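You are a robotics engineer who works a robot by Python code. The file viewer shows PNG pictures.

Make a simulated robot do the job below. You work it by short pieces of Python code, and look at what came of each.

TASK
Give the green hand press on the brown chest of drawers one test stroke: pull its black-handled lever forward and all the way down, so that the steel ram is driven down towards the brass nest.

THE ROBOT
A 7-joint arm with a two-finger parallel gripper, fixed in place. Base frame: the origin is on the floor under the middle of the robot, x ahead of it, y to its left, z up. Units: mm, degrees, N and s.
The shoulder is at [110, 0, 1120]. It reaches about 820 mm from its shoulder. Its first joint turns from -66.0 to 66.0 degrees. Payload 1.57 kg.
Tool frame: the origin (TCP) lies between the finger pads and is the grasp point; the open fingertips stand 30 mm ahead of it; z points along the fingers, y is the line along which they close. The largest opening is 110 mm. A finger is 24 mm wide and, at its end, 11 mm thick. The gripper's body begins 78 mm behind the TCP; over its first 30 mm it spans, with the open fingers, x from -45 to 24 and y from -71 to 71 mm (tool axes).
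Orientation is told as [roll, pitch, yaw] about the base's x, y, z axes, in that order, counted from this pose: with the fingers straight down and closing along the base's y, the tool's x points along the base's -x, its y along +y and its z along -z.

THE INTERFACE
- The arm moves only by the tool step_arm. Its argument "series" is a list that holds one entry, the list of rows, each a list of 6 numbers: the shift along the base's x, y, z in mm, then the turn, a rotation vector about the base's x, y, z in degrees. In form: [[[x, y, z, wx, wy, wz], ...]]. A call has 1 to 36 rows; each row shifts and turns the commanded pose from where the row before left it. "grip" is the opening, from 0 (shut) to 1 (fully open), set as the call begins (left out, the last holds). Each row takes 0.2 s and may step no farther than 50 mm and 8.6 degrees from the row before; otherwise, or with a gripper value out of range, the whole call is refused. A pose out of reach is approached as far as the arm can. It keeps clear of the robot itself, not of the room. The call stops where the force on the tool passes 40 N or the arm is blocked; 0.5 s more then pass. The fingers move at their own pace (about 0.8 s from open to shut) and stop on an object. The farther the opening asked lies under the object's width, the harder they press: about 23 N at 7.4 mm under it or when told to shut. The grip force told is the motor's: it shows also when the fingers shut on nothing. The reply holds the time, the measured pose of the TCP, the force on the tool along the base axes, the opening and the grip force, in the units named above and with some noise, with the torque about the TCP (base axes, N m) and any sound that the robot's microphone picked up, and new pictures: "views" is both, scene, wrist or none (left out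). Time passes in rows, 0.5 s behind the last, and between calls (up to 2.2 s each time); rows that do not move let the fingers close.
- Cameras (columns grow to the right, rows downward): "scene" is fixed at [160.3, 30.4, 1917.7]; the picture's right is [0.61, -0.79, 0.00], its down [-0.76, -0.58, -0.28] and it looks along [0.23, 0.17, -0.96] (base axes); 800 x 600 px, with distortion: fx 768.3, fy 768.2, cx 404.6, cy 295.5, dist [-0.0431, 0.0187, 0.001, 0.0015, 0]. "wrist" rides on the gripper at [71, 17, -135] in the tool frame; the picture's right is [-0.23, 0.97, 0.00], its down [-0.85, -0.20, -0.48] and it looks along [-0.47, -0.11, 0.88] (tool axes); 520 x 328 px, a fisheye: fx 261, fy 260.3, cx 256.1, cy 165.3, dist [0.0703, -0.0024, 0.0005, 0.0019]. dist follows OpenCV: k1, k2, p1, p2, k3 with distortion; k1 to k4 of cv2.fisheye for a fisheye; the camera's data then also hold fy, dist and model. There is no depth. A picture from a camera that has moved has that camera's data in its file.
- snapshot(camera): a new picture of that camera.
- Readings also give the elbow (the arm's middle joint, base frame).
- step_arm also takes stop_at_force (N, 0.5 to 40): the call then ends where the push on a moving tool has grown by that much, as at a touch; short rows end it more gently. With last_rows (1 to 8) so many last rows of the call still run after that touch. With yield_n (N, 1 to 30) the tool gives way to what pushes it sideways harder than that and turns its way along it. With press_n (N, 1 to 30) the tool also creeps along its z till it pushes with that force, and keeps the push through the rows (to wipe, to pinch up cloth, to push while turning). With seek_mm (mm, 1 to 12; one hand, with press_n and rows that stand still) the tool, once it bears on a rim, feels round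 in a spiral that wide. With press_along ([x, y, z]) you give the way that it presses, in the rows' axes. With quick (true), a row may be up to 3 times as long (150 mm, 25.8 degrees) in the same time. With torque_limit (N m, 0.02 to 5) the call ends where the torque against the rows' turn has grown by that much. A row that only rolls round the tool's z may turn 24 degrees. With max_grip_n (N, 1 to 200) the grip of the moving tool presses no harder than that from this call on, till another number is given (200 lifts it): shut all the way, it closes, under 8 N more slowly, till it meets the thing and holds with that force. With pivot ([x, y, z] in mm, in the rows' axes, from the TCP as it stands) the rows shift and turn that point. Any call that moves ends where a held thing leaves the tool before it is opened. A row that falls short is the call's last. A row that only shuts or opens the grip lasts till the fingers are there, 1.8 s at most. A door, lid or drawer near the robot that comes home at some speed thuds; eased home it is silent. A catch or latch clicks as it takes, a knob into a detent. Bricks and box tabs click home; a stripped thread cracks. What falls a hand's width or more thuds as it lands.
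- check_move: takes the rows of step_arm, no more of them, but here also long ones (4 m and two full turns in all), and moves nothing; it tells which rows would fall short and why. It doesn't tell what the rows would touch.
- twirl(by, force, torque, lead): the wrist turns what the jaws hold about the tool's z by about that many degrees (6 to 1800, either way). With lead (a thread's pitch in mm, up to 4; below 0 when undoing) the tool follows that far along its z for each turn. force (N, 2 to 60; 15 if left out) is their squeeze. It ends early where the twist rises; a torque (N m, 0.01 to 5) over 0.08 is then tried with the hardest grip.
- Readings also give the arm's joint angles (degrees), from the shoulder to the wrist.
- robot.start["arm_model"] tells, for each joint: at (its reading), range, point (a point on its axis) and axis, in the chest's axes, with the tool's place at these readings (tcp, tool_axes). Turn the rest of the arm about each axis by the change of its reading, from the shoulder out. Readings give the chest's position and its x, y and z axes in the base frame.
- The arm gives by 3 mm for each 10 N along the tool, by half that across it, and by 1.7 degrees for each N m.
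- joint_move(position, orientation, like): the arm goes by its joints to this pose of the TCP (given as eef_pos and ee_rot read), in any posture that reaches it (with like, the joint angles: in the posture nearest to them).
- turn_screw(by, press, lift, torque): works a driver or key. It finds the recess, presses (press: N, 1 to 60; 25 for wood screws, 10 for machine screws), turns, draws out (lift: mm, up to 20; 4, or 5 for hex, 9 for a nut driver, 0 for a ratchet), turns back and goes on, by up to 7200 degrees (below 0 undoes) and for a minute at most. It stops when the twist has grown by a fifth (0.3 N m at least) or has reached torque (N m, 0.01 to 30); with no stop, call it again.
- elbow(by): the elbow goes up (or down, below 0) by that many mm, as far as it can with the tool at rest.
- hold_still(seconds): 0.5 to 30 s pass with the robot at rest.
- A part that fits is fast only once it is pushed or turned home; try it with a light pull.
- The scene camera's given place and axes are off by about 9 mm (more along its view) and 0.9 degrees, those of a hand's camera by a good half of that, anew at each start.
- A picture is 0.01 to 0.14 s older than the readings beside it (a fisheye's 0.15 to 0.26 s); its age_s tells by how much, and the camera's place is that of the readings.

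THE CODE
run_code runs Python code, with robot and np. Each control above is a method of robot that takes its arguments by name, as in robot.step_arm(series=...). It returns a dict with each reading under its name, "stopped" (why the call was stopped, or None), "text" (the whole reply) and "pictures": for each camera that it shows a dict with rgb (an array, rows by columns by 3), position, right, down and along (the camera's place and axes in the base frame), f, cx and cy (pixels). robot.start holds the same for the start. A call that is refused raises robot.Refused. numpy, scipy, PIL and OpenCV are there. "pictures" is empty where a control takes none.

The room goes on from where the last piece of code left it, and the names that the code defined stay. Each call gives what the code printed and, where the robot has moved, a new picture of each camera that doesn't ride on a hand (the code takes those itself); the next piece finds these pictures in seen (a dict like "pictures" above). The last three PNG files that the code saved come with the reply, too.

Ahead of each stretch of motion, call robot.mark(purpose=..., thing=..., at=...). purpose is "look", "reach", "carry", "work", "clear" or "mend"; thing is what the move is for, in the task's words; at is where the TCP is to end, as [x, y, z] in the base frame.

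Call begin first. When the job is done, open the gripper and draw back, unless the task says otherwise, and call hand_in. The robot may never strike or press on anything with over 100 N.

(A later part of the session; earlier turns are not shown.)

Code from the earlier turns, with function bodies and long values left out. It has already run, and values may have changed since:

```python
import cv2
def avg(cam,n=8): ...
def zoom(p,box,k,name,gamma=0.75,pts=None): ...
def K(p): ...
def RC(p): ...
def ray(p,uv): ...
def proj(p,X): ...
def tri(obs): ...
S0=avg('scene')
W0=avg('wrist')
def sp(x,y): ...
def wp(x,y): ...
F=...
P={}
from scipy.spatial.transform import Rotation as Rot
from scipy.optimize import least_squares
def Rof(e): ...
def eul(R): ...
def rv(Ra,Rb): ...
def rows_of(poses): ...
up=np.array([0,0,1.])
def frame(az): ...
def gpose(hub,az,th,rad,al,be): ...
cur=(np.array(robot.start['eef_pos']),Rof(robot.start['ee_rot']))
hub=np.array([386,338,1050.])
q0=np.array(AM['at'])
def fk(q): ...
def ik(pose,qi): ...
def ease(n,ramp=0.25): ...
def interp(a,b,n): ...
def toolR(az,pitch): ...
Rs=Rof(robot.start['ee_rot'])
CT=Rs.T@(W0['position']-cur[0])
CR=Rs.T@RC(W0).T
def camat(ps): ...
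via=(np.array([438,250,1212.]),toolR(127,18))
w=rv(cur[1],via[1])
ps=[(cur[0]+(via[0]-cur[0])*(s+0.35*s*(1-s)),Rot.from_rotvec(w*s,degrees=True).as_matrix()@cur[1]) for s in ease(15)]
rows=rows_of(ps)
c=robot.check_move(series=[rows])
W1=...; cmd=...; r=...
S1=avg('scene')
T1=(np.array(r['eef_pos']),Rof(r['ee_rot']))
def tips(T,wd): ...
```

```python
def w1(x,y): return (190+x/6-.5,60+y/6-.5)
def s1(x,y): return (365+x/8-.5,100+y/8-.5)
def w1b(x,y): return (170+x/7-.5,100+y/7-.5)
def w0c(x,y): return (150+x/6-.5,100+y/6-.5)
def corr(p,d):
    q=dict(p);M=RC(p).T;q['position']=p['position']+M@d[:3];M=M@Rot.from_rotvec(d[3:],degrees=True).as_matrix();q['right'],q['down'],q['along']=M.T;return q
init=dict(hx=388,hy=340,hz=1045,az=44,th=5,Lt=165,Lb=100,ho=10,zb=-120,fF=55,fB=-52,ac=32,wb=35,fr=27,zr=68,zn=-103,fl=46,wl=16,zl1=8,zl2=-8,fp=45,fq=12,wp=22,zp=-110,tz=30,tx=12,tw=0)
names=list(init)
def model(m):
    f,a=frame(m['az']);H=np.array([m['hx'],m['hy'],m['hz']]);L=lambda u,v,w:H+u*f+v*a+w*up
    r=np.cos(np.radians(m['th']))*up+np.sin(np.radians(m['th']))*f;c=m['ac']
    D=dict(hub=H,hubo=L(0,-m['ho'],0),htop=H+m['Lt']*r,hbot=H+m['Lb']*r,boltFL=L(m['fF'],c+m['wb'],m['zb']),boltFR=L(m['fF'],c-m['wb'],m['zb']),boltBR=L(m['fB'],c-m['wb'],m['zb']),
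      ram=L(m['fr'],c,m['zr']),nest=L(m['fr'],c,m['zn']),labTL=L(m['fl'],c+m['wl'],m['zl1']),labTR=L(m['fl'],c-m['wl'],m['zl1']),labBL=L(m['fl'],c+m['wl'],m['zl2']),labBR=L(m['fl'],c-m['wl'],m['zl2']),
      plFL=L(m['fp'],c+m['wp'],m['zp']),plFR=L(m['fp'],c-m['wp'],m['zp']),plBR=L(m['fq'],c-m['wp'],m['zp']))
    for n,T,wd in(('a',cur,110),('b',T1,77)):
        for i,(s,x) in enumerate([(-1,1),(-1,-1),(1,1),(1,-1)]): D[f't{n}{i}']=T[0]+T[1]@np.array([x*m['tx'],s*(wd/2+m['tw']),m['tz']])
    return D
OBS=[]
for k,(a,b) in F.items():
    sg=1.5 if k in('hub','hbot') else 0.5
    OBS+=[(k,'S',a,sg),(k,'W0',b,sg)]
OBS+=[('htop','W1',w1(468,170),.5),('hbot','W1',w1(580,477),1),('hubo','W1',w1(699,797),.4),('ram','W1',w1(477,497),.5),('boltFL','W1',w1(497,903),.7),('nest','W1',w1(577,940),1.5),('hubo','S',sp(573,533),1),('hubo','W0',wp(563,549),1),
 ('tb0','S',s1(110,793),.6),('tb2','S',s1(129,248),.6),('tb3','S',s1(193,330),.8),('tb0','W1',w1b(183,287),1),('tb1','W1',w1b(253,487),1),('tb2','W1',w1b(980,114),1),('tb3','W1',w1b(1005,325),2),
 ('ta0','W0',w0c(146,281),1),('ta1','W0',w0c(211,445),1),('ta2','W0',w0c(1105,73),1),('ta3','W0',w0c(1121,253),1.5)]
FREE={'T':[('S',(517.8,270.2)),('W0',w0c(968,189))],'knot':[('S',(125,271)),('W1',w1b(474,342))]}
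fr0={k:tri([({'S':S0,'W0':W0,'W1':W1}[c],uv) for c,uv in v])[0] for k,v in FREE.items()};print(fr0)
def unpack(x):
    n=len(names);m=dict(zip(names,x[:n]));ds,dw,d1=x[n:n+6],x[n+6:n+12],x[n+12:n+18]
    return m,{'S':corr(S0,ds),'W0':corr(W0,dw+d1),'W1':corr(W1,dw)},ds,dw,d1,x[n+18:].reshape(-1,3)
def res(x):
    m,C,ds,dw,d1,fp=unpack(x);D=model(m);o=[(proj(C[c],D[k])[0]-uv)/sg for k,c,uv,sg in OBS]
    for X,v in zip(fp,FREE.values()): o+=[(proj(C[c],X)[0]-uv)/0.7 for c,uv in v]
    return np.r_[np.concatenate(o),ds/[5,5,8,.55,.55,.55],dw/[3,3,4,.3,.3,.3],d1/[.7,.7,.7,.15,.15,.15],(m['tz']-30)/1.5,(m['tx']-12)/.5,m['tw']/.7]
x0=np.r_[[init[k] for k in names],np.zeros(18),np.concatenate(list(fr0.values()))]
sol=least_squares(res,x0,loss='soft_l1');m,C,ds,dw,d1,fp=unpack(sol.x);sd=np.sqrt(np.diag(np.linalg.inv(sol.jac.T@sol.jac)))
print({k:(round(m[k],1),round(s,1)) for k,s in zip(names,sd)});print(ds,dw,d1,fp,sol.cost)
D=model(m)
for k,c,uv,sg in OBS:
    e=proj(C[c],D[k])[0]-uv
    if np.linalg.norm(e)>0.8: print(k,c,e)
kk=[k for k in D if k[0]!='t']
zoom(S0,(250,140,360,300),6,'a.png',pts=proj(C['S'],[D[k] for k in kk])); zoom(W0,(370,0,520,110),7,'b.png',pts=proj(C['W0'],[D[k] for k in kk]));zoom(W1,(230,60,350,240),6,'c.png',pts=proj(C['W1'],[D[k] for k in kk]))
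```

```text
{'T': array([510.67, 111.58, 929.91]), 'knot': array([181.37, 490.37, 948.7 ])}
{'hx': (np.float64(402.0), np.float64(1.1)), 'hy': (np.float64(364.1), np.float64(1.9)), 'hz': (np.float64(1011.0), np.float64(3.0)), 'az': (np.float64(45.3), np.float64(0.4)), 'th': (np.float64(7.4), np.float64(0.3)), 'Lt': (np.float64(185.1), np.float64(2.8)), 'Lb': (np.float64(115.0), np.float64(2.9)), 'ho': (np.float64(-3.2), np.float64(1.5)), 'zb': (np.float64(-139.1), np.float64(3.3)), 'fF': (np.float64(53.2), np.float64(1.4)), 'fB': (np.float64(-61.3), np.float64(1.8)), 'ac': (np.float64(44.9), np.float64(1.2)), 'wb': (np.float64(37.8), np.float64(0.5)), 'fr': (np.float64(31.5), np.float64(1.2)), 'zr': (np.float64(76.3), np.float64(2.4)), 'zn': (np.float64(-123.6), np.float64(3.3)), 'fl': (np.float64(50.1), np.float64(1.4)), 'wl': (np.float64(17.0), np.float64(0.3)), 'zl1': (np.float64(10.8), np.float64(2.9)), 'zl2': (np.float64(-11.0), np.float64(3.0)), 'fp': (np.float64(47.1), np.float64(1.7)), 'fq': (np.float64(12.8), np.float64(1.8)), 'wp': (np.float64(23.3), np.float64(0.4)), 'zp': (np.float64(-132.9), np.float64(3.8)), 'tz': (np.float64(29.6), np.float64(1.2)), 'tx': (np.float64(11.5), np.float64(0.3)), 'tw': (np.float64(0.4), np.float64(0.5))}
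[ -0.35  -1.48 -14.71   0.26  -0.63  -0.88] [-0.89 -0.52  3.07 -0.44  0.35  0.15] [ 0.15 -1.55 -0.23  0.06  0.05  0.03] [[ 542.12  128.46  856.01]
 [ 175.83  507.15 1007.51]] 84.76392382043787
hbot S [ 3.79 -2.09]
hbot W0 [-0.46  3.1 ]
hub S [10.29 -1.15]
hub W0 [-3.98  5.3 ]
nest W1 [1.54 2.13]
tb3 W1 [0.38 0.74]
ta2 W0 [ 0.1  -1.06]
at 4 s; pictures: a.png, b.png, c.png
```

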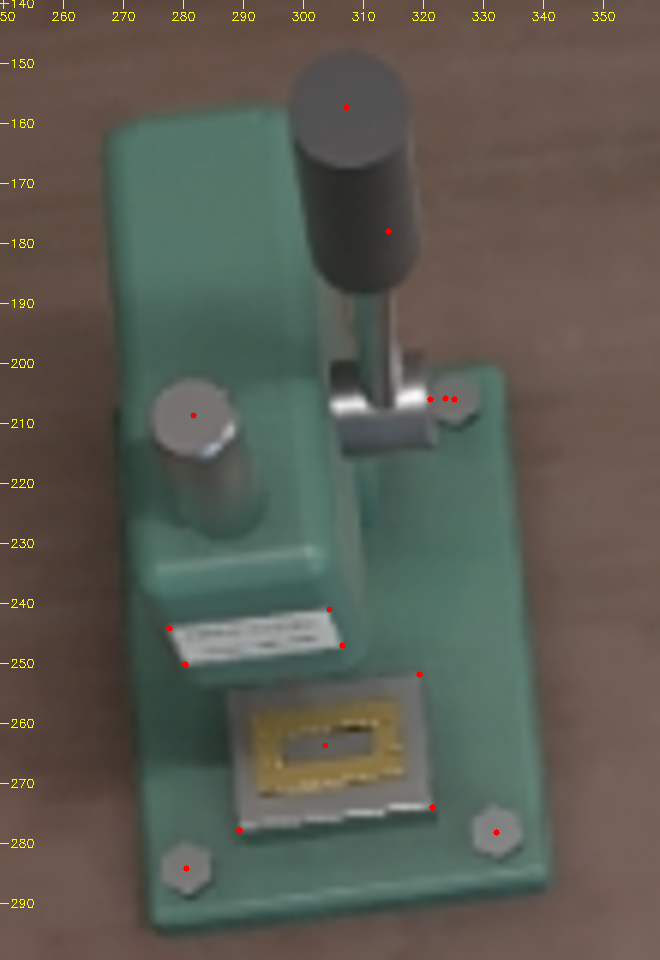

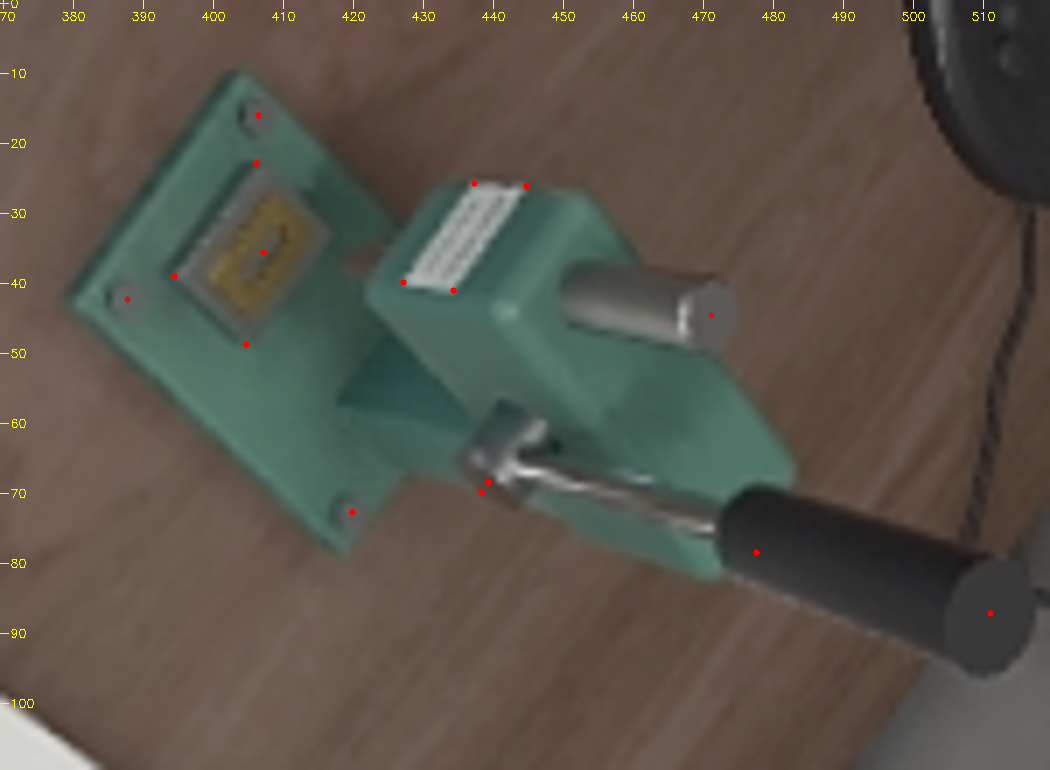

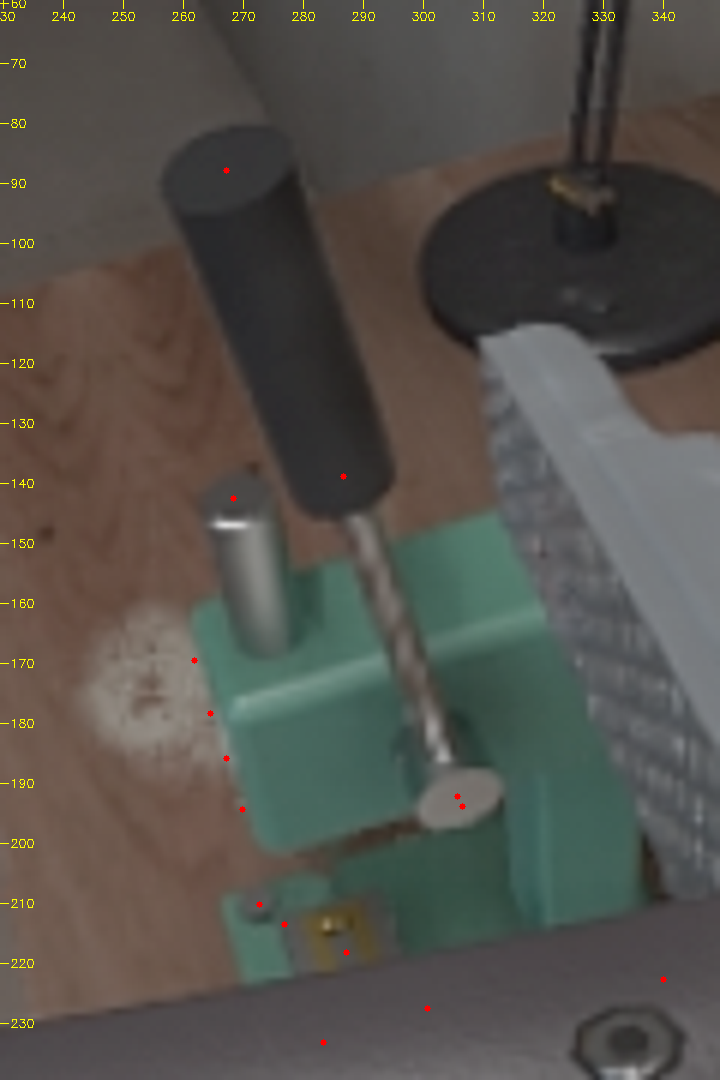

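```python
init['sp']=5;names=list(init);model0=model
def model(m):
    D=model0(m);f,a=frame(m['az']);t=np.tan(np.radians(m['sp']))
    D['htop']=D['htop']-a*t*m['Lt'];D['hbot']=D['hbot']-a*t*m['Lb'];return D
FREE.pop('knot');fr0.pop('knot')
x0=np.r_[[init[k] for k in names],np.zeros(18),np.concatenate(list(fr0.values()))]
sol=least_squares(res,x0,x_scale='jac');m,C,ds,dw,d1,fp=unpack(sol.x);sd=np.sqrt(np.diag(np.linalg.inv(sol.jac.T@sol.jac)))
print({k:(float(round(m[k],1)),float(round(s,1))) for k,s in zip(names,sd)});print(ds,dw,d1,fp,sol.cost)
D=model(m)
for k,c,uv,sg in OBS:
    e=proj(C[c],D[k])[0]-uv
    if np.linalg.norm(e)>0.8: print(k,c,e)
print({k:D[k] for k in ['hub','htop','hbot','ram','nest','boltFR']})
print(tri([(C['S'],(125,271)),(C['W1'],w1b(474,342))]),tri([(C['S'],(201,304)),(C['W1'],w1(400,690))]))
kk=[k for k in D if k[0]!='t']
zoom(S0,(250,140,360,300),6,'a.png',pts=proj(C['S'],[D[k] for k in kk])); zoom(S1,(0,100,360,400),3,'b.png');zoom(W1,(230,60,350,240),6,'c.png',pts=proj(C['W1'],[D[k] for k in kk]))
```

```text
{'hx': (392.7, 1.3), 'hy': (373.9, 2.0), 'hz': (1010.8, 2.5), 'az': (45.0, 0.4), 'th': (7.4, 0.3), 'Lt': (186.0, 2.4), 'Lb': (111.1, 2.5), 'ho': (10.0, 1.7), 'zb': (-138.2, 2.8), 'fF': (53.7, 1.2), 'fB': (-60.7, 1.6), 'ac': (31.6, 1.6), 'wb': (37.7, 0.5), 'fr': (31.7, 0.9), 'zr': (76.4, 2.1), 'zn': (-123.3, 2.7), 'fl': (49.9, 1.1), 'wl': (17.0, 0.3), 'zl1': (10.7, 2.5), 'zl2': (-11.3, 2.6), 'fp': (47.6, 1.4), 'fq': (13.3, 1.6), 'wp': (23.3, 0.4), 'zp': (-132.1, 3.3), 'tz': (29.6, 1.1), 'tx': (11.5, 0.3), 'tw': (0.4, 0.4), 'sp': (4.4, 0.5)}
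[ -1.31  -2.53 -14.65   0.17  -0.63  -0.48] [-0.8  -0.59  3.01 -0.41  0.33  0.14] [ 0.1  -1.08 -0.23  0.13  0.07  0.1 ] [[533.08 125.99 875.57]] 16.093190156656686
nest W1 [1.72 1.99]
tb3 W1 [0.32 1.  ]
ta2 W0 [-0.08 -1.3 ]
{'hub': array([ 392.71,  373.87, 1010.82]), 'htop': array([ 385.94,  346.66, 1195.29]), 'hbot': array([ 388.67,  357.62, 1121.01]), 'ram': array([ 347.95,  373.86, 1087.26]), 'nest': array([347.95, 373.86, 887.51]), 'boltFR': array([359.01, 331.61, 872.58])}
(array([170.72, 508.86, 931.41]), [np.float64(36.90528446693942), np.float64(36.90528446693933)]) (array([212.66, 461.57, 858.73]), [np.float64(0.7505724202962001), np.float64(0.7505724202961992)])
at 4 s; pictures: a.png, b.png, c.png
```

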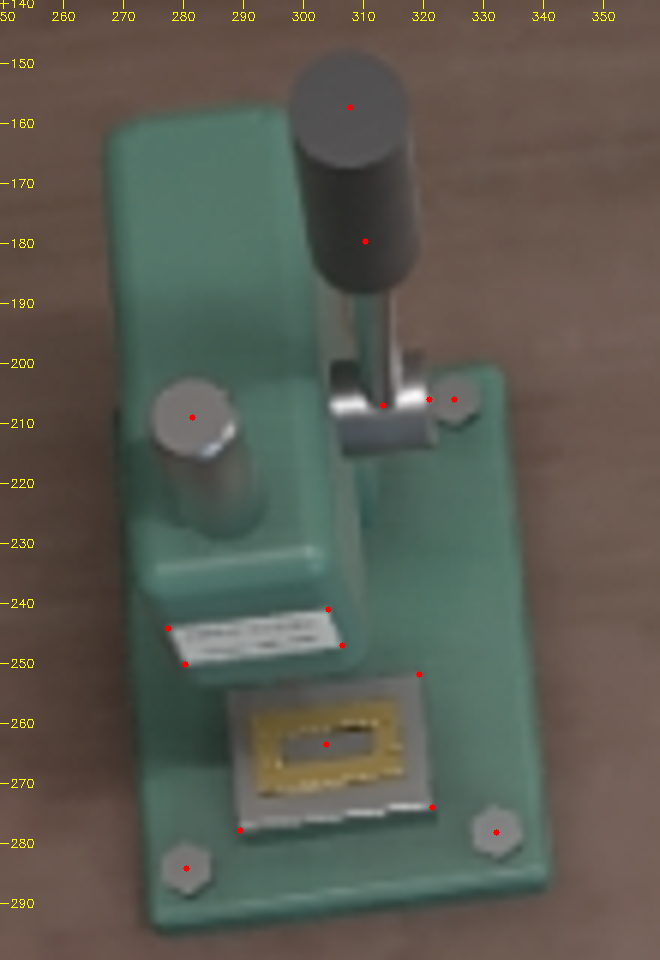

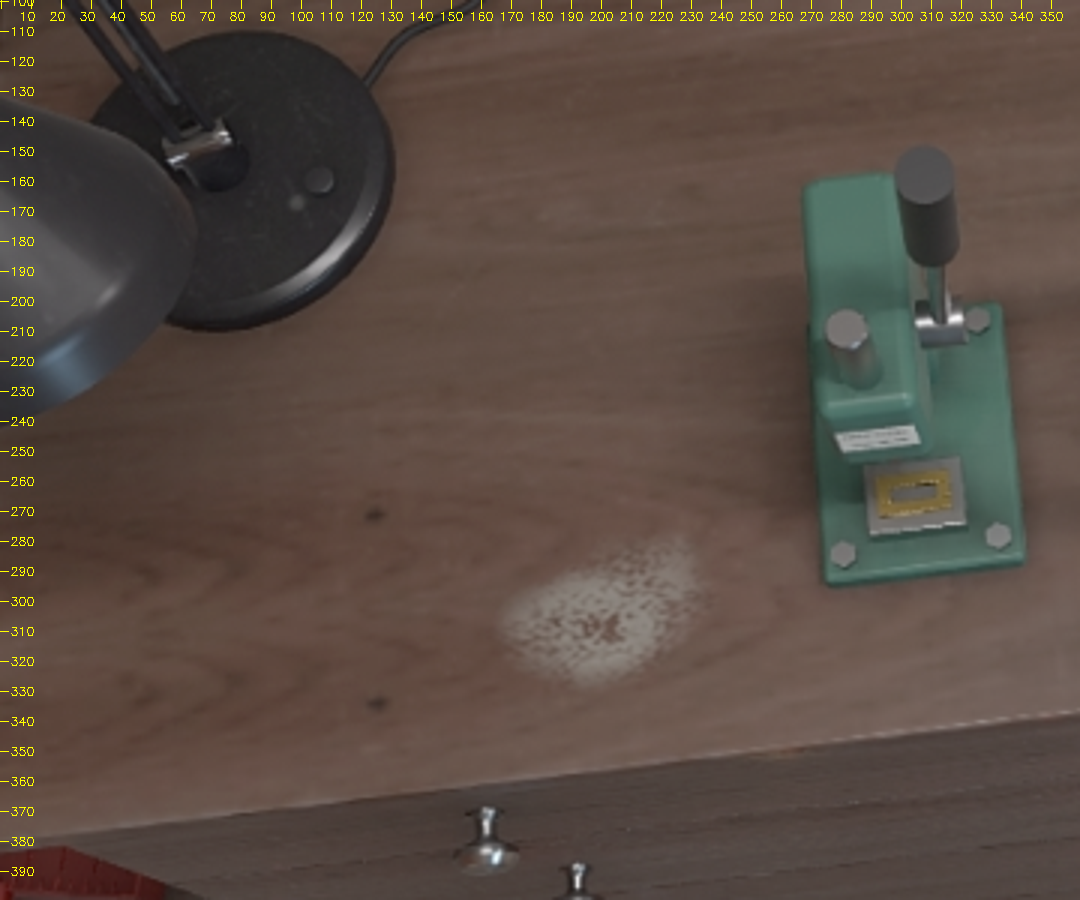

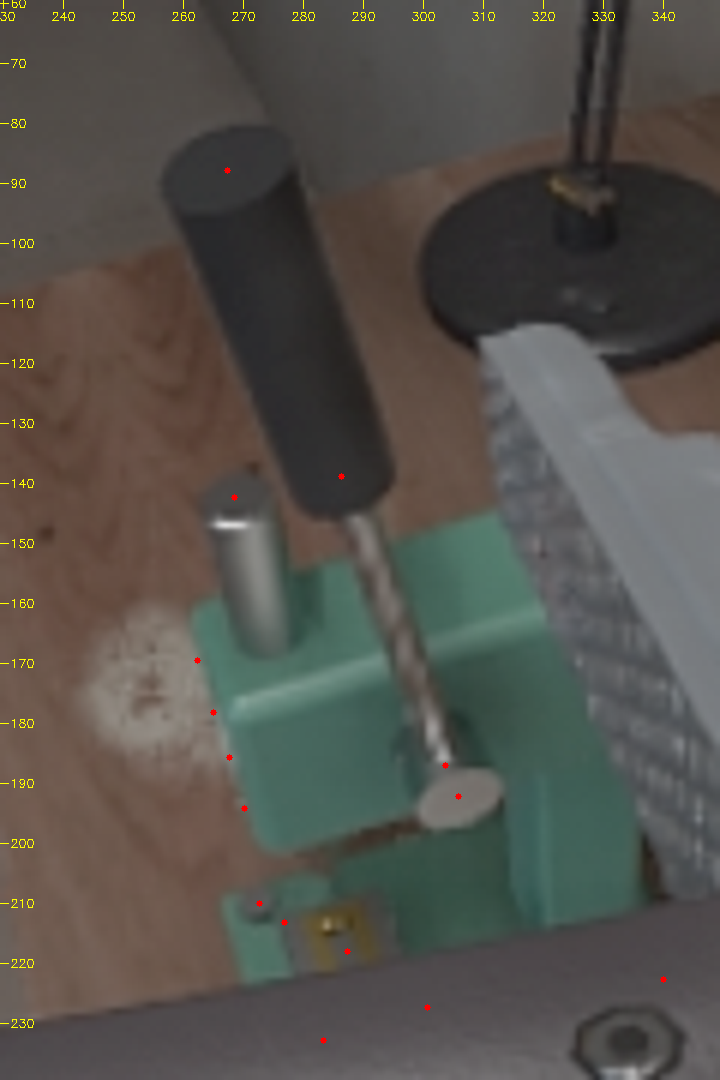

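```python
FREE.update(k1=[('S',(125.3,334.1)),('W1',w1b(474,342))],k2=[('S',(124.7,271.2)),('W1',w1b(714,267))],st=[('S',(201.5,308.7)),('W1',w1(390,693))])
fr0={k:tri([(C[c],uv) for c,uv in v])[0] for k,v in FREE.items()}
x0=np.r_[sol.x[:len(names)+18],np.concatenate(list(fr0.values()))]
sol=least_squares(res,x0,x_scale='jac');m,C,ds,dw,d1,fp=unpack(sol.x);D=model(m)
print({k:float(round(m[k],1)) for k in names});print(ds,dw,d1,fp,sol.cost)
H=D['hub'];f,a=frame(m['az']);hd=(D['htop']-H)/np.linalg.norm(D['htop']-H);TH0=m['th']
def grasp(al,be,rad):
    al,be=np.radians([al,be]);aa=a-hd*(a@hd);aa/=np.linalg.norm(aa);t=np.cross(hd,aa)
    h=np.cos(al)*aa+np.sin(al)*t;z=np.cos(be)*h-np.sin(be)*hd;x=np.sin(be)*h+np.cos(be)*hd
    return H+rad*hd-4*z,np.c_[x,np.cross(z,x),z]
def swing(g,d):
    R=Rot.from_rotvec(-a*np.radians(d)).as_matrix();return H+R@(g[0]-H),R@g[1]
for AL,BE in [(8,12),(12,12),(15,12)]:
    G=grasp(AL,BE,156)
    ps=interp(cmd,G,8)+[swing(G,d) for d in range(6,130,6)]
    print(AL,BE,G[0],G[1][:,2],robot.check_move(series=[rows_of(ps)])['text'])
    for d in (70,85,100,115):
        T=swing(G,d);print('  ',d,T[0],'body low',min((T[0]+T[1]@np.array([x,y,-78]))[2] for x in(-45,24) for y in(-71,71)).round(),'cam',(T[0]+T[1]@CT).round())
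G=grasp(12,12,156)
for T in interp(cmd,G,8): print(T[1].T@(H+156*hd-T[0]),T[1].T@(D['htop']-T[0]))
```

```text
{'hx': 392.7, 'hy': 373.9, 'hz': 1010.8, 'az': 44.9, 'th': 7.4, 'Lt': 186.0, 'Lb': 111.1, 'ho': 10.0, 'zb': -138.3, 'fF': 53.7, 'fB': -60.7, 'ac': 31.6, 'wb': 37.7, 'fr': 31.7, 'zr': 76.4, 'zn': -123.3, 'fl': 49.9, 'wl': 17.0, 'zl1': 10.7, 'zl2': -11.3, 'fp': 47.5, 'fq': 13.2, 'wp': 23.3, 'zp': -132.2, 'tz': 29.6, 'tx': 11.5, 'tw': 0.4, 'sp': 4.4}
[ -1.41  -2.45 -14.74   0.17  -0.62  -0.45] [-0.78 -0.61  2.95 -0.42  0.33  0.14] [ 0.09 -1.07 -0.22  0.13  0.07  0.1 ] [[532.56 125.81 876.84]
 [110.94 521.28 854.86]
 [180.2  589.19 855.46]
 [208.27 458.3  856.57]] 16.24879822670839
8 12 [ 390.17  348.68 1165.65] [-0.78  0.61 -0.15] every row is in reach
   70 [ 296.31  255.02 1045.37] body low 981.0 cam [ 326.  114. 1096.]
   85 [ 293.65  252.36 1004.8 ] body low 943.0 cam [ 316.  104. 1033.]
   100 [298.52 257.22 964.64] body low 897.0 cam [318. 106. 969.]
   115 [310.58 269.25 927.63] body low 859.0 cam [332. 119. 908.]
12 12 [ 390.33  348.9  1165.69] [-0.82  0.56 -0.16] every row is in reach
   70 [ 296.32  255.09 1045.63] body low 988.0 cam [ 326.  117. 1104.]
   85 [ 293.61  252.39 1005.07] body low 949.0 cam [ 314.  106. 1041.]
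   100 [298.43 257.19 964.9 ] body low 903.0 cam [315. 106. 977.]
   115 [310.44 269.18 927.86] body low 864.0 cam [327. 118. 915.]
15 12 [ 390.44  349.07 1165.71] [-0.84  0.51 -0.17] every row is in reach
   70 [ 296.31  255.15 1045.82] body low 993.0 cam [ 325.  120. 1110.]
   85 [ 293.57  252.41 1005.27] body low 954.0 cam [ 312.  107. 1047.]
   100 [298.35 257.18 965.09] body low 907.0 cam [312. 106. 983.]
   115 [310.33 269.13 928.03] body low 868.0 cam [323. 117. 920.]
[-10.22  20.18 120.47] [ 17.66  16.61 108.37]
[-11.01  20.82 113.26] [ 17.04  17.39 101.5 ]
[-12.28  21.35  95.92] [16.15 18.31 85.  ]
[-12.58  20.38  77.4 ] [16.21 17.8  67.38]
[-11.72  17.87  59.28] [17.41 15.81 50.13]
[-9.64 13.94 41.7 ] [19.78 12.44 33.42]
[-6.31  8.67 24.8 ] [23.37  7.8  17.37]
[-2.08  2.74  9.93] [27.79  2.47  3.26]
[-0. -0.  4.] [29.93 -0.   -2.36]
at 4 s; pictures: scene
```

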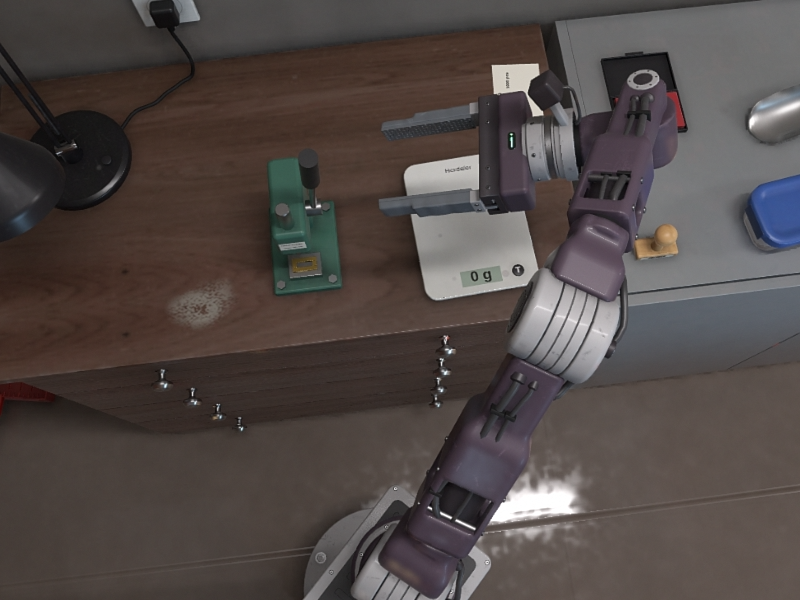

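```python
G=grasp(10,11,156)
rows=rows_of(interp(cmd,G,8))
robot.mark(purpose='reach',thing='black-handled lever of the green hand press',at=list(map(float,G[0])))
r=robot.step_arm(series=[rows],grip=0.62);print(r['text']);cmd=G
W2=avg('wrist');S2=avg('scene');T2=(np.array(r['eef_pos']),Rof(r['ee_rot']))
print(G[0],T2[0]-G[0],rv(G[1],T2[1]))
kk=['htop','hbot','hubo','ram']
zoom(W2,(160,50,380,270),5,'a.png',pts=proj(corr(W2,dw),[D[k] for k in kk]+[T2[0]]))
zoom(S2,(250,100,420,300),5,'b.png',pts=proj(C['S'],list(tips(T2,r['width']))+[T2[0]]))
```

```text
time_s: 5.6
eef_pos: [391.1, 349.0, 1165.4]
ee_rot: [46.0, 78.9, 10.3]
contact_force: [0.4, -0.2, -0.3]
torque: [-0.01, 0.0, 0.03]
width: 68.0
finger_force: 0.1
joint angles: [-17.8, 55.2, 19.5, 55.2, 59.6, 105.6, 60.7]
elbow: [381.6, 96.7, 1290.2]
joints allow a turn about the tool's z of: [110.0, -300.0]
chest position: [109.2, -0.6, 1119.1]
chest axes: [[1.0, 0.0, 0.0], [0.0, 1.0, 0.0], [0.0, 0.0, 1.0]]
[ 390.27  348.79 1165.6 ] [ 0.83  0.21 -0.2 ] [-0.    0.19 -0.15]
at 6 s; pictures: scene, a.png, b.png
```

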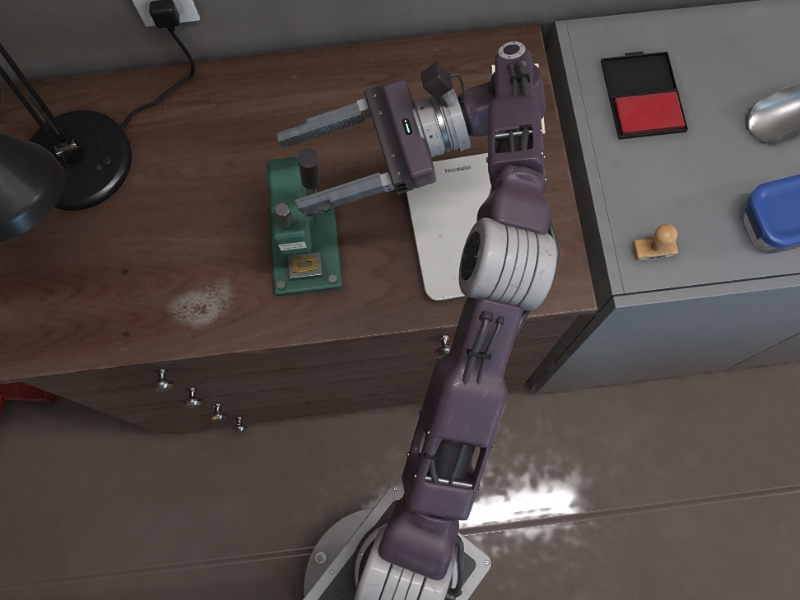

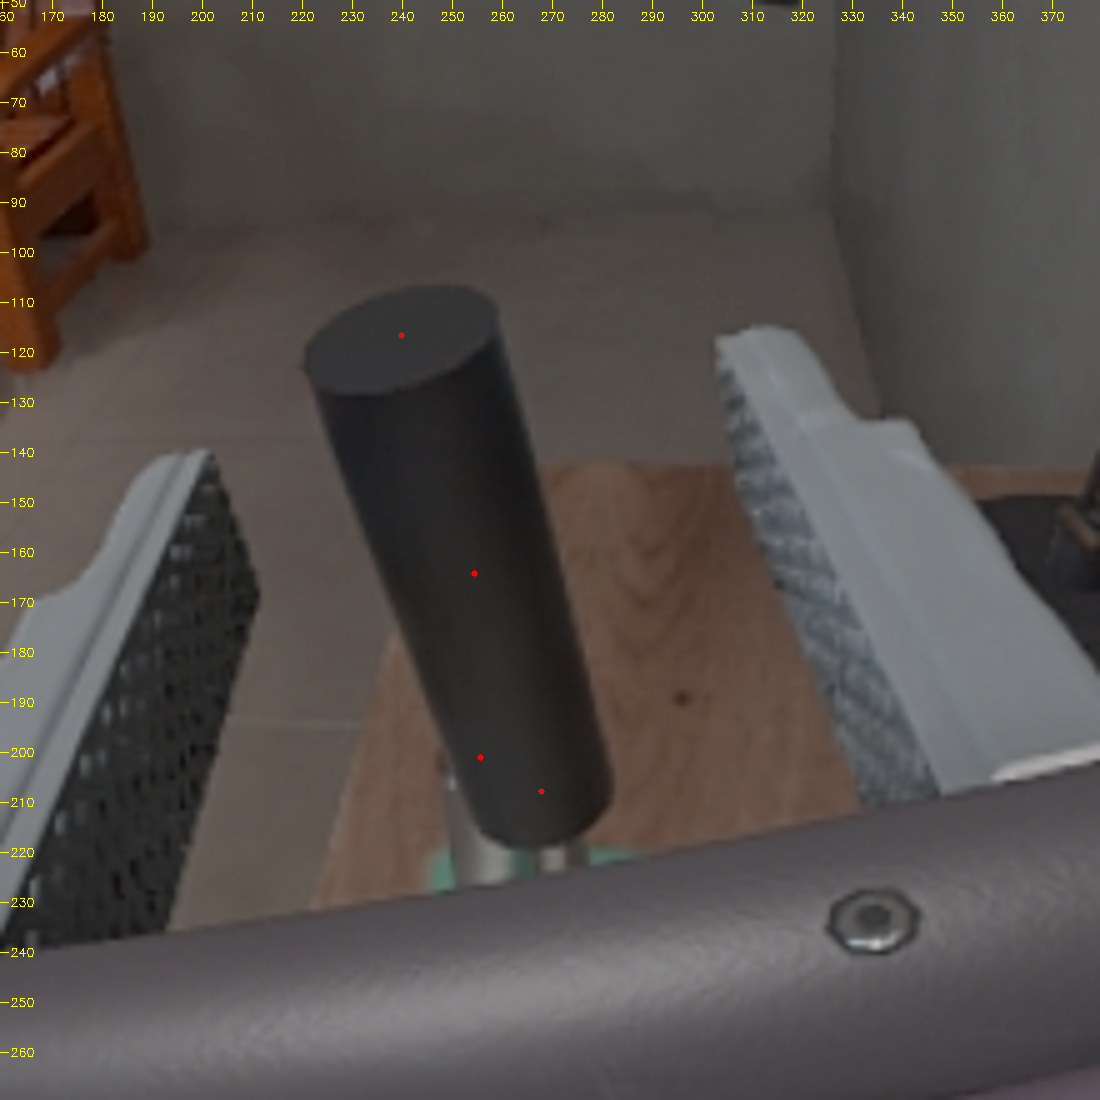

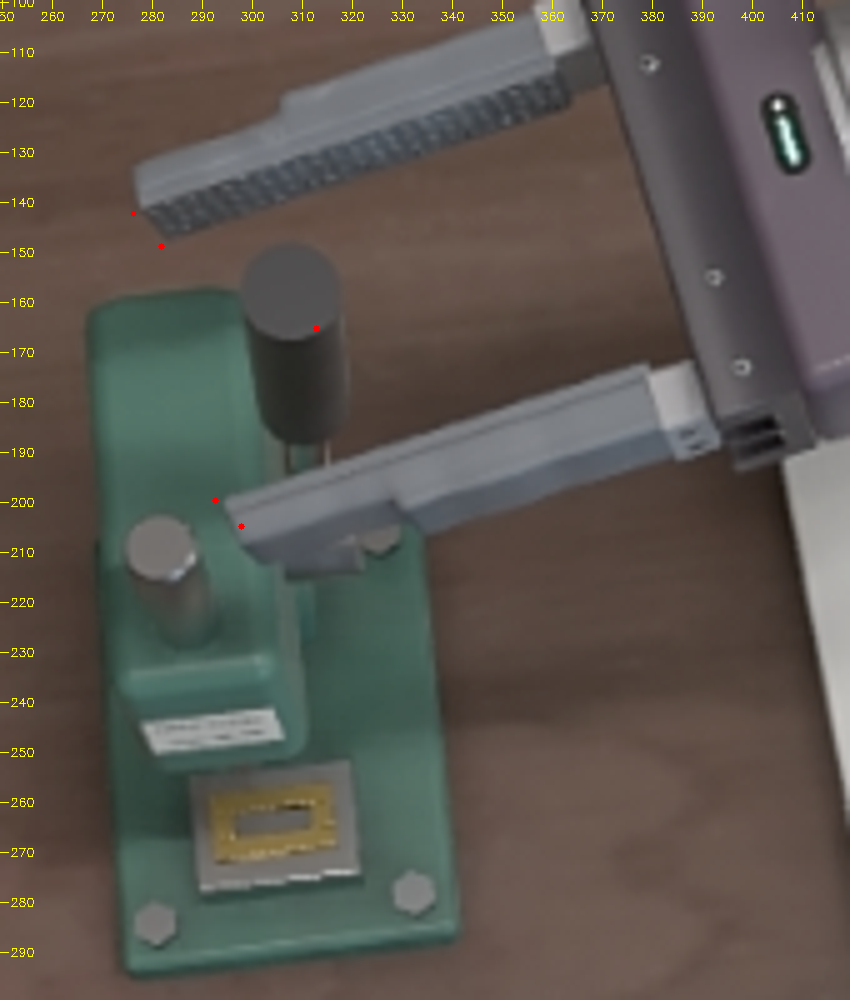

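```python
LOG=[]
def rep(r,d):
    T=(np.array(r['eef_pos']),Rof(r['ee_rot']));v=T[0]-H;th=np.arctan2(v@f,v@up)
    rr=np.cos(th)*up+np.sin(th)*f;t=-np.sin(th)*up+np.cos(th)*f;Fv=np.array(r['contact_force']);Q=np.array(r['torque'])
    print(r['text']);print('stopped',r['stopped'],'| angle %.1f rad %.1f lat %.1f | F r,t,a'%(np.degrees(th),v@rr,v@a),np.array([Fv@rr,Fv@t,Fv@a]),'Q',np.array([Q@rr,Q@t,Q@a]),'err',T[0]-swing(G,d)[0],rv(swing(G,d)[1],T[1]))
    LOG.append((d,r));return T
robot.mark(purpose='reach',thing='black-handled lever of the green hand press',at=list(map(float,G[0])))
r=robot.step_arm(series=[[[0]*6]],grip=0.0);rep(r,0)
if r['stopped'] is None and 12<r['width']<26 and np.linalg.norm(r['contact_force'])<12:
    ps=[swing(G,45*s) for s in ease(11)]
    robot.mark(purpose='work',thing='black-handled lever of the green hand press',at=list(map(float,ps[-1][0])))
    r=robot.step_arm(series=[rows_of(ps)]);T3=rep(r,45)
    W3=avg('wrist',4);S3=avg('scene',4)
    zoom(W3,(0,0,520,328),2,'a.png');zoom(S3,(250,140,400,340),6,'b.png',pts=proj(C['S'],[D['ram']-up*k for k in range(0,60,10)]))
```

```text
time_s: 6.6
eef_pos: [390.5, 346.6, 1165.2]
ee_rot: [46.1, 78.9, 10.5]
contact_force: [-3.5, -4.1, 0.6]
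mean force: [-1.29, -1.62, -0.1]
torque: [0.01, 0.04, 0.03]
width: 21.9
finger_force: 23.0
joint angles: [-17.8, 55.2, 19.5, 55.3, 59.5, 105.7, 60.6]
elbow: [384.0, 100.1, 1290.7]
joints allow a turn about the tool's z of: [110.0, -300.0]
chest position: [109.1, -0.7, 1119.1]
chest axes: [[1.0, 0.0, 0.0001], [0.0, 1.0, 0.0001], [-0.0001, -0.0001, 1.0]]
stopped None | angle 7.7 rad 155.8 lat -17.7 | F r,t,a [ 1.31  5.25 -0.43] Q [ 0.03 -0.04  0.02] err [ 0.23 -2.19 -0.4 ] [ 0.01  0.19 -0.04]
time_s: 9.1
eef_pos: [317.2, 273.4, 1105.6]
ee_rot: [75.8, 35.5, 37.2]
contact_force: [-3.2, -6.3, 5.9]
torque: [0.05, 0.11, 0.01]
width: 21.9
finger_force: 22.8
joint angles: [-5.8, 43.0, 21.7, 99.6, 55.2, 85.7, -12.1]
elbow: [358.8, 35.3, 1350.1]
joints allow a turn about the tool's z of: [190.0, -270.0]
chest position: [109.1, -0.8, 1119.1]
chest axes: [[1.0, 0.0, 0.0001], [0.0, 1.0, 0.0002], [-0.0001, -0.0002, 1.0]]
stopped None | angle 52.7 rad 156.4 lat -17.8 | F r,t,a [ 8.92 -0.62 -2.2 ] Q [-0.08 -0.08  0.04] err [ 0.37 -2.11 -0.91] [ 0.21  0.26 -0.13]
at 9 s; pictures: scene, a.png, b.png
```

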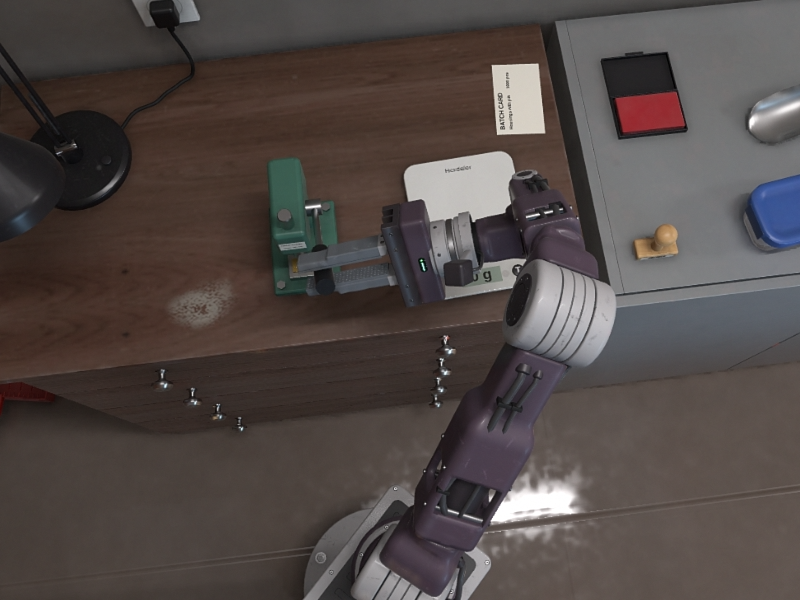

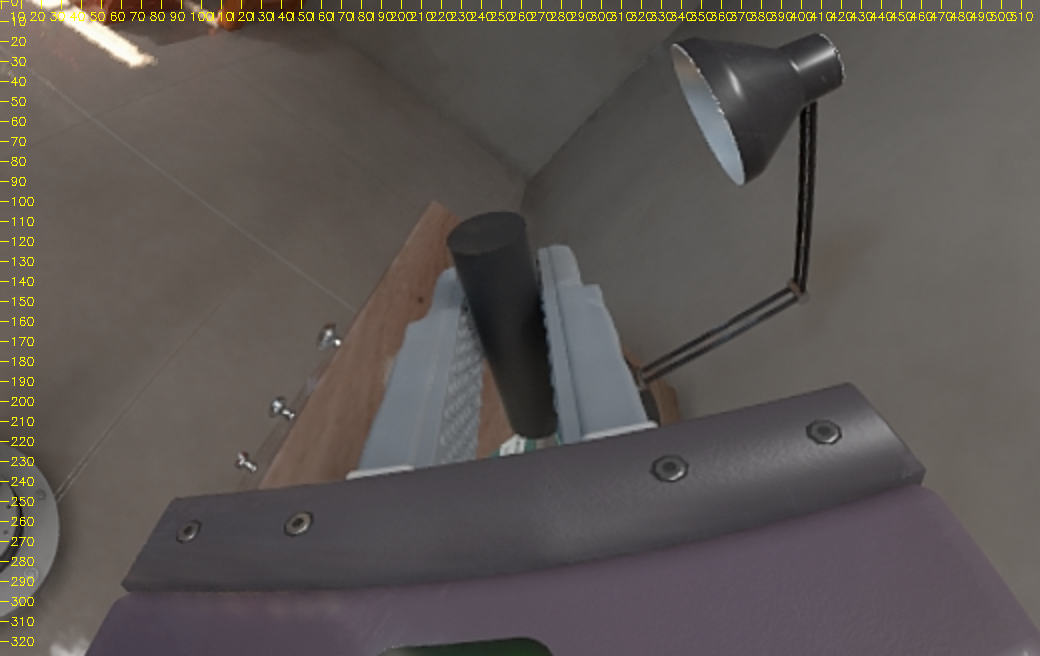

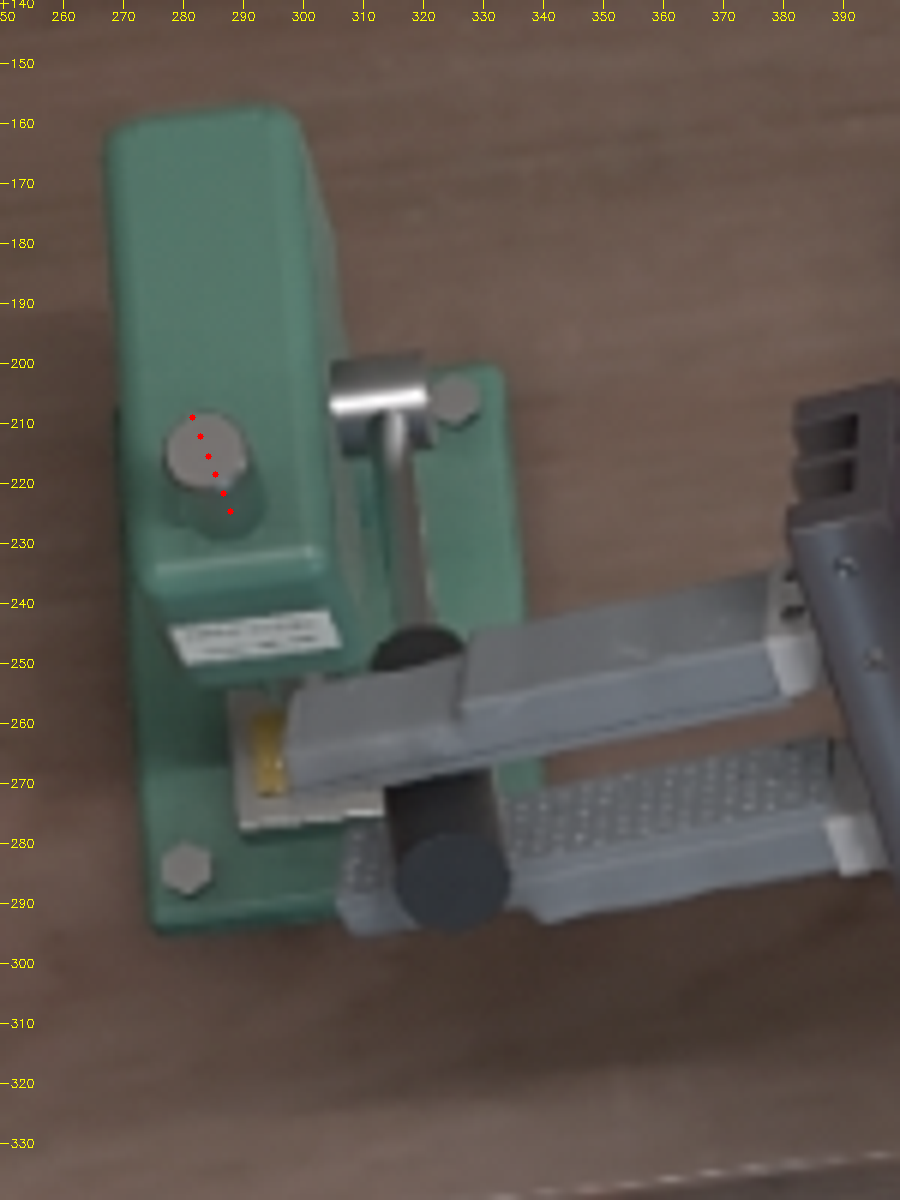

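```python
def arc(d):
    T=swing(G,d);th=np.radians(TH0+d);rr=np.cos(th)*up+np.sin(th)*f
    return T[0]+rr*np.interp(d,[45,52,100],[0,1.2,2.0])-a*np.interp(d,[45,52],[0,0.5]),T[1]
ps=[arc(d) for d in np.linspace(45,103,33)]
robot.mark(purpose='work',thing='black-handled lever of the green hand press',at=list(map(float,ps[-1][0])))
r=robot.step_arm(series=[rows_of(ps)],stop_at_force=13)
v=np.array(r['eef_pos'])-H;d4=np.degrees(np.arctan2(v@f,v@up))-7.2
T4=rep(r,d4)
W4=avg('wrist',4);S4=avg('scene',4)
zoom(W4,(0,0,520,328),2,'a.png');zoom(S4,(250,170,400,370),6,'b.png',pts=proj(C['S'],[D['ram']-up*k for k in range(0,60,10)]))
```

```text
time_s: 16.3
eef_pos: [297.4, 255.2, 960.9]
ee_rot: [82.7, -19.8, 38.0]
contact_force: [-3.4, -3.1, 0.5]
torque: [-0.06, 0.05, -0.12]
width: 21.9
finger_force: 22.6
joint angles: [6.2, 68.9, 28.9, 109.2, 52.8, 63.3, -90.6]
elbow: [433.5, -23.0, 1219.1]
joints allow a turn about the tool's z of: [280.0, -180.0]
chest position: [109.1, -0.7, 1119.1]
chest axes: [[1.0, 0.0, 0.0001], [0.0, 1.0, 0.0001], [-0.0001, -0.0001, 1.0]]
heard: thud
stopped in row 32: the force on the tool changed by as much as was asked; the commanded pose now lies on the row's line, as far along as the tool got
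stopped stopped in row 32: the force on the tool changed by as much as was asked; the commanded pose now lies on the row's line, as far along as the tool got | angle 108.3 rad 159.3 lat -16.7 | F r,t,a [ 4.21 -1.92  0.21] Q [0.04 0.11 0.08] err [-1.75 -2.67 -1.14] [-0.01  0.57 -0.01]
at 16 s; pictures: scene, a.png, b.png
```

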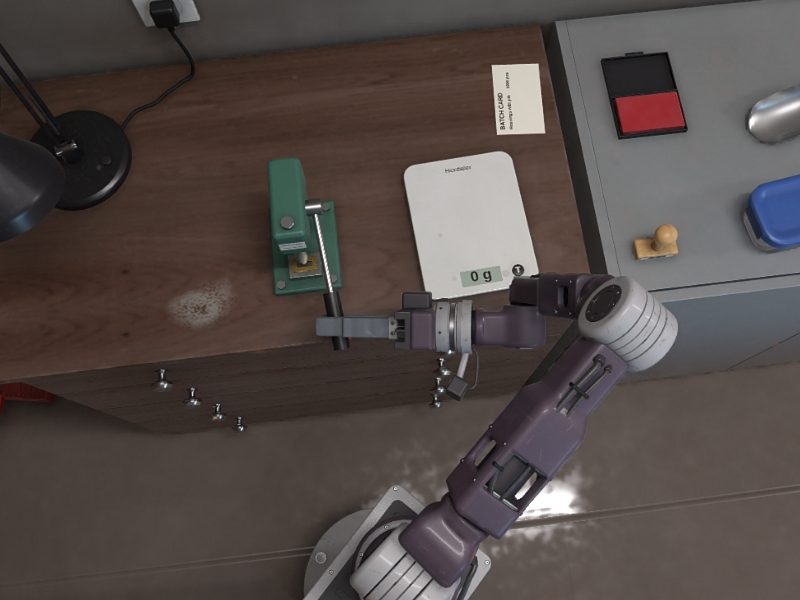

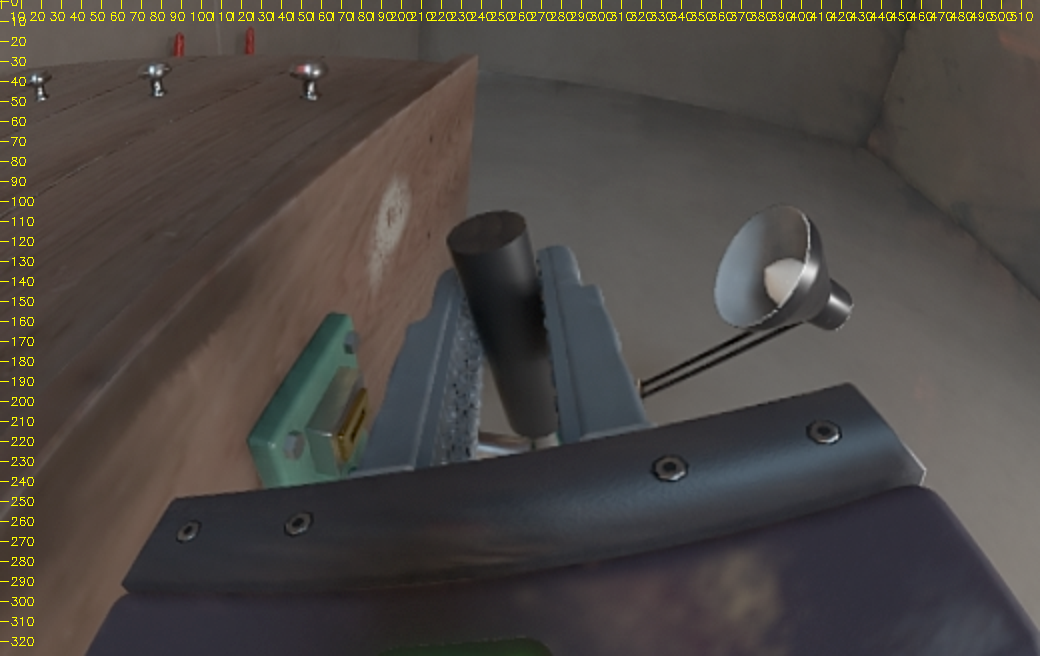

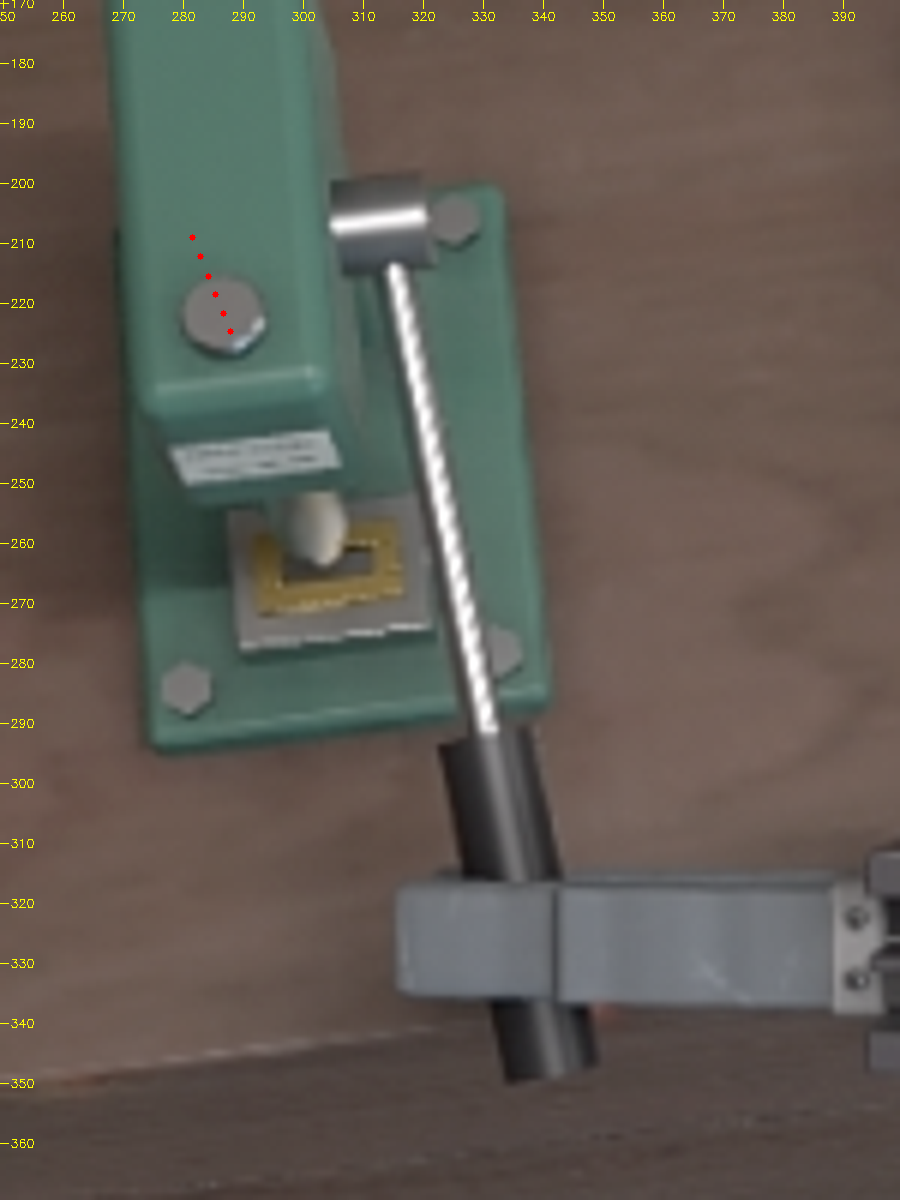

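```python
ps=[swing(T4,d) for d in (0,0.5,1.0)]
robot.mark(purpose='work',thing='black-handled lever of the green hand press',at=list(map(float,ps[-1][0])))
r=robot.step_arm(series=[rows_of(ps)]);T5=rep(r,d4+1)
print(fk(np.array(r['joint angles']))[2][3:])
W5=avg('wrist',4);S5=avg('scene',4)
def shift(A,B,box):
    x0,y0,x1,y1=box;g=lambda p:cv2.cvtColor(p['rgb'],cv2.COLOR_RGB2GRAY).astype(np.float32)[y0:y1,x0:x1]
    return cv2.findTransformECC(g(A),g(B),np.eye(2,3,dtype=np.float32),cv2.MOTION_TRANSLATION)[1][:,2]
print('handle end',shift(S4,S5,(328,342,352,356)),'ram',shift(S4,S5,(277,212,297,231)),'base',shift(S0,S5,(268,272,310,298)))
zoom(S5,(250,170,400,370),6,'b.png',pts=proj(C['S'],[D['ram']-up*k for k in range(0,60,10)]))
```

```text
time_s: 16.8
eef_pos: [297.4, 255.2, 960.9]
ee_rot: [82.9, -19.9, 38.0]
contact_force: [-4.8, -5.4, 7.8]
torque: [-0.4, 0.34, -0.06]
width: 21.9
finger_force: 22.6
joint angles: [6.2, 69.0, 28.9, 109.1, 52.8, 63.3, -90.7]
elbow: [433.5, -23.0, 1219.1]
joints allow a turn about the tool's z of: [280.0, -180.0]
chest position: [109.1, -0.8, 1119.1]
chest axes: [[1.0, 0.0, 0.0001], [0.0, 1.0, 0.0002], [-0.0001, -0.0002, 1.0]]
stopped None | angle 108.3 rad 159.3 lat -16.7 | F r,t,a [ 4.4  -9.67 -0.43] Q [0.06 0.04 0.52] err [-2.37 -3.28  1.44] [-0.5   1.31  0.07]
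[[ 431.27  -22.53 1217.58]
 [ 461.24   14.34 1150.18]
 [ 433.26   62.84  987.55]
 [ 396.46  114.66  980.06]]
handle end [ 0.01 -0.01] ram [ 0.03 -0.  ] base [-0.06  0.  ]
at 17 s; pictures: scene, b.png
```

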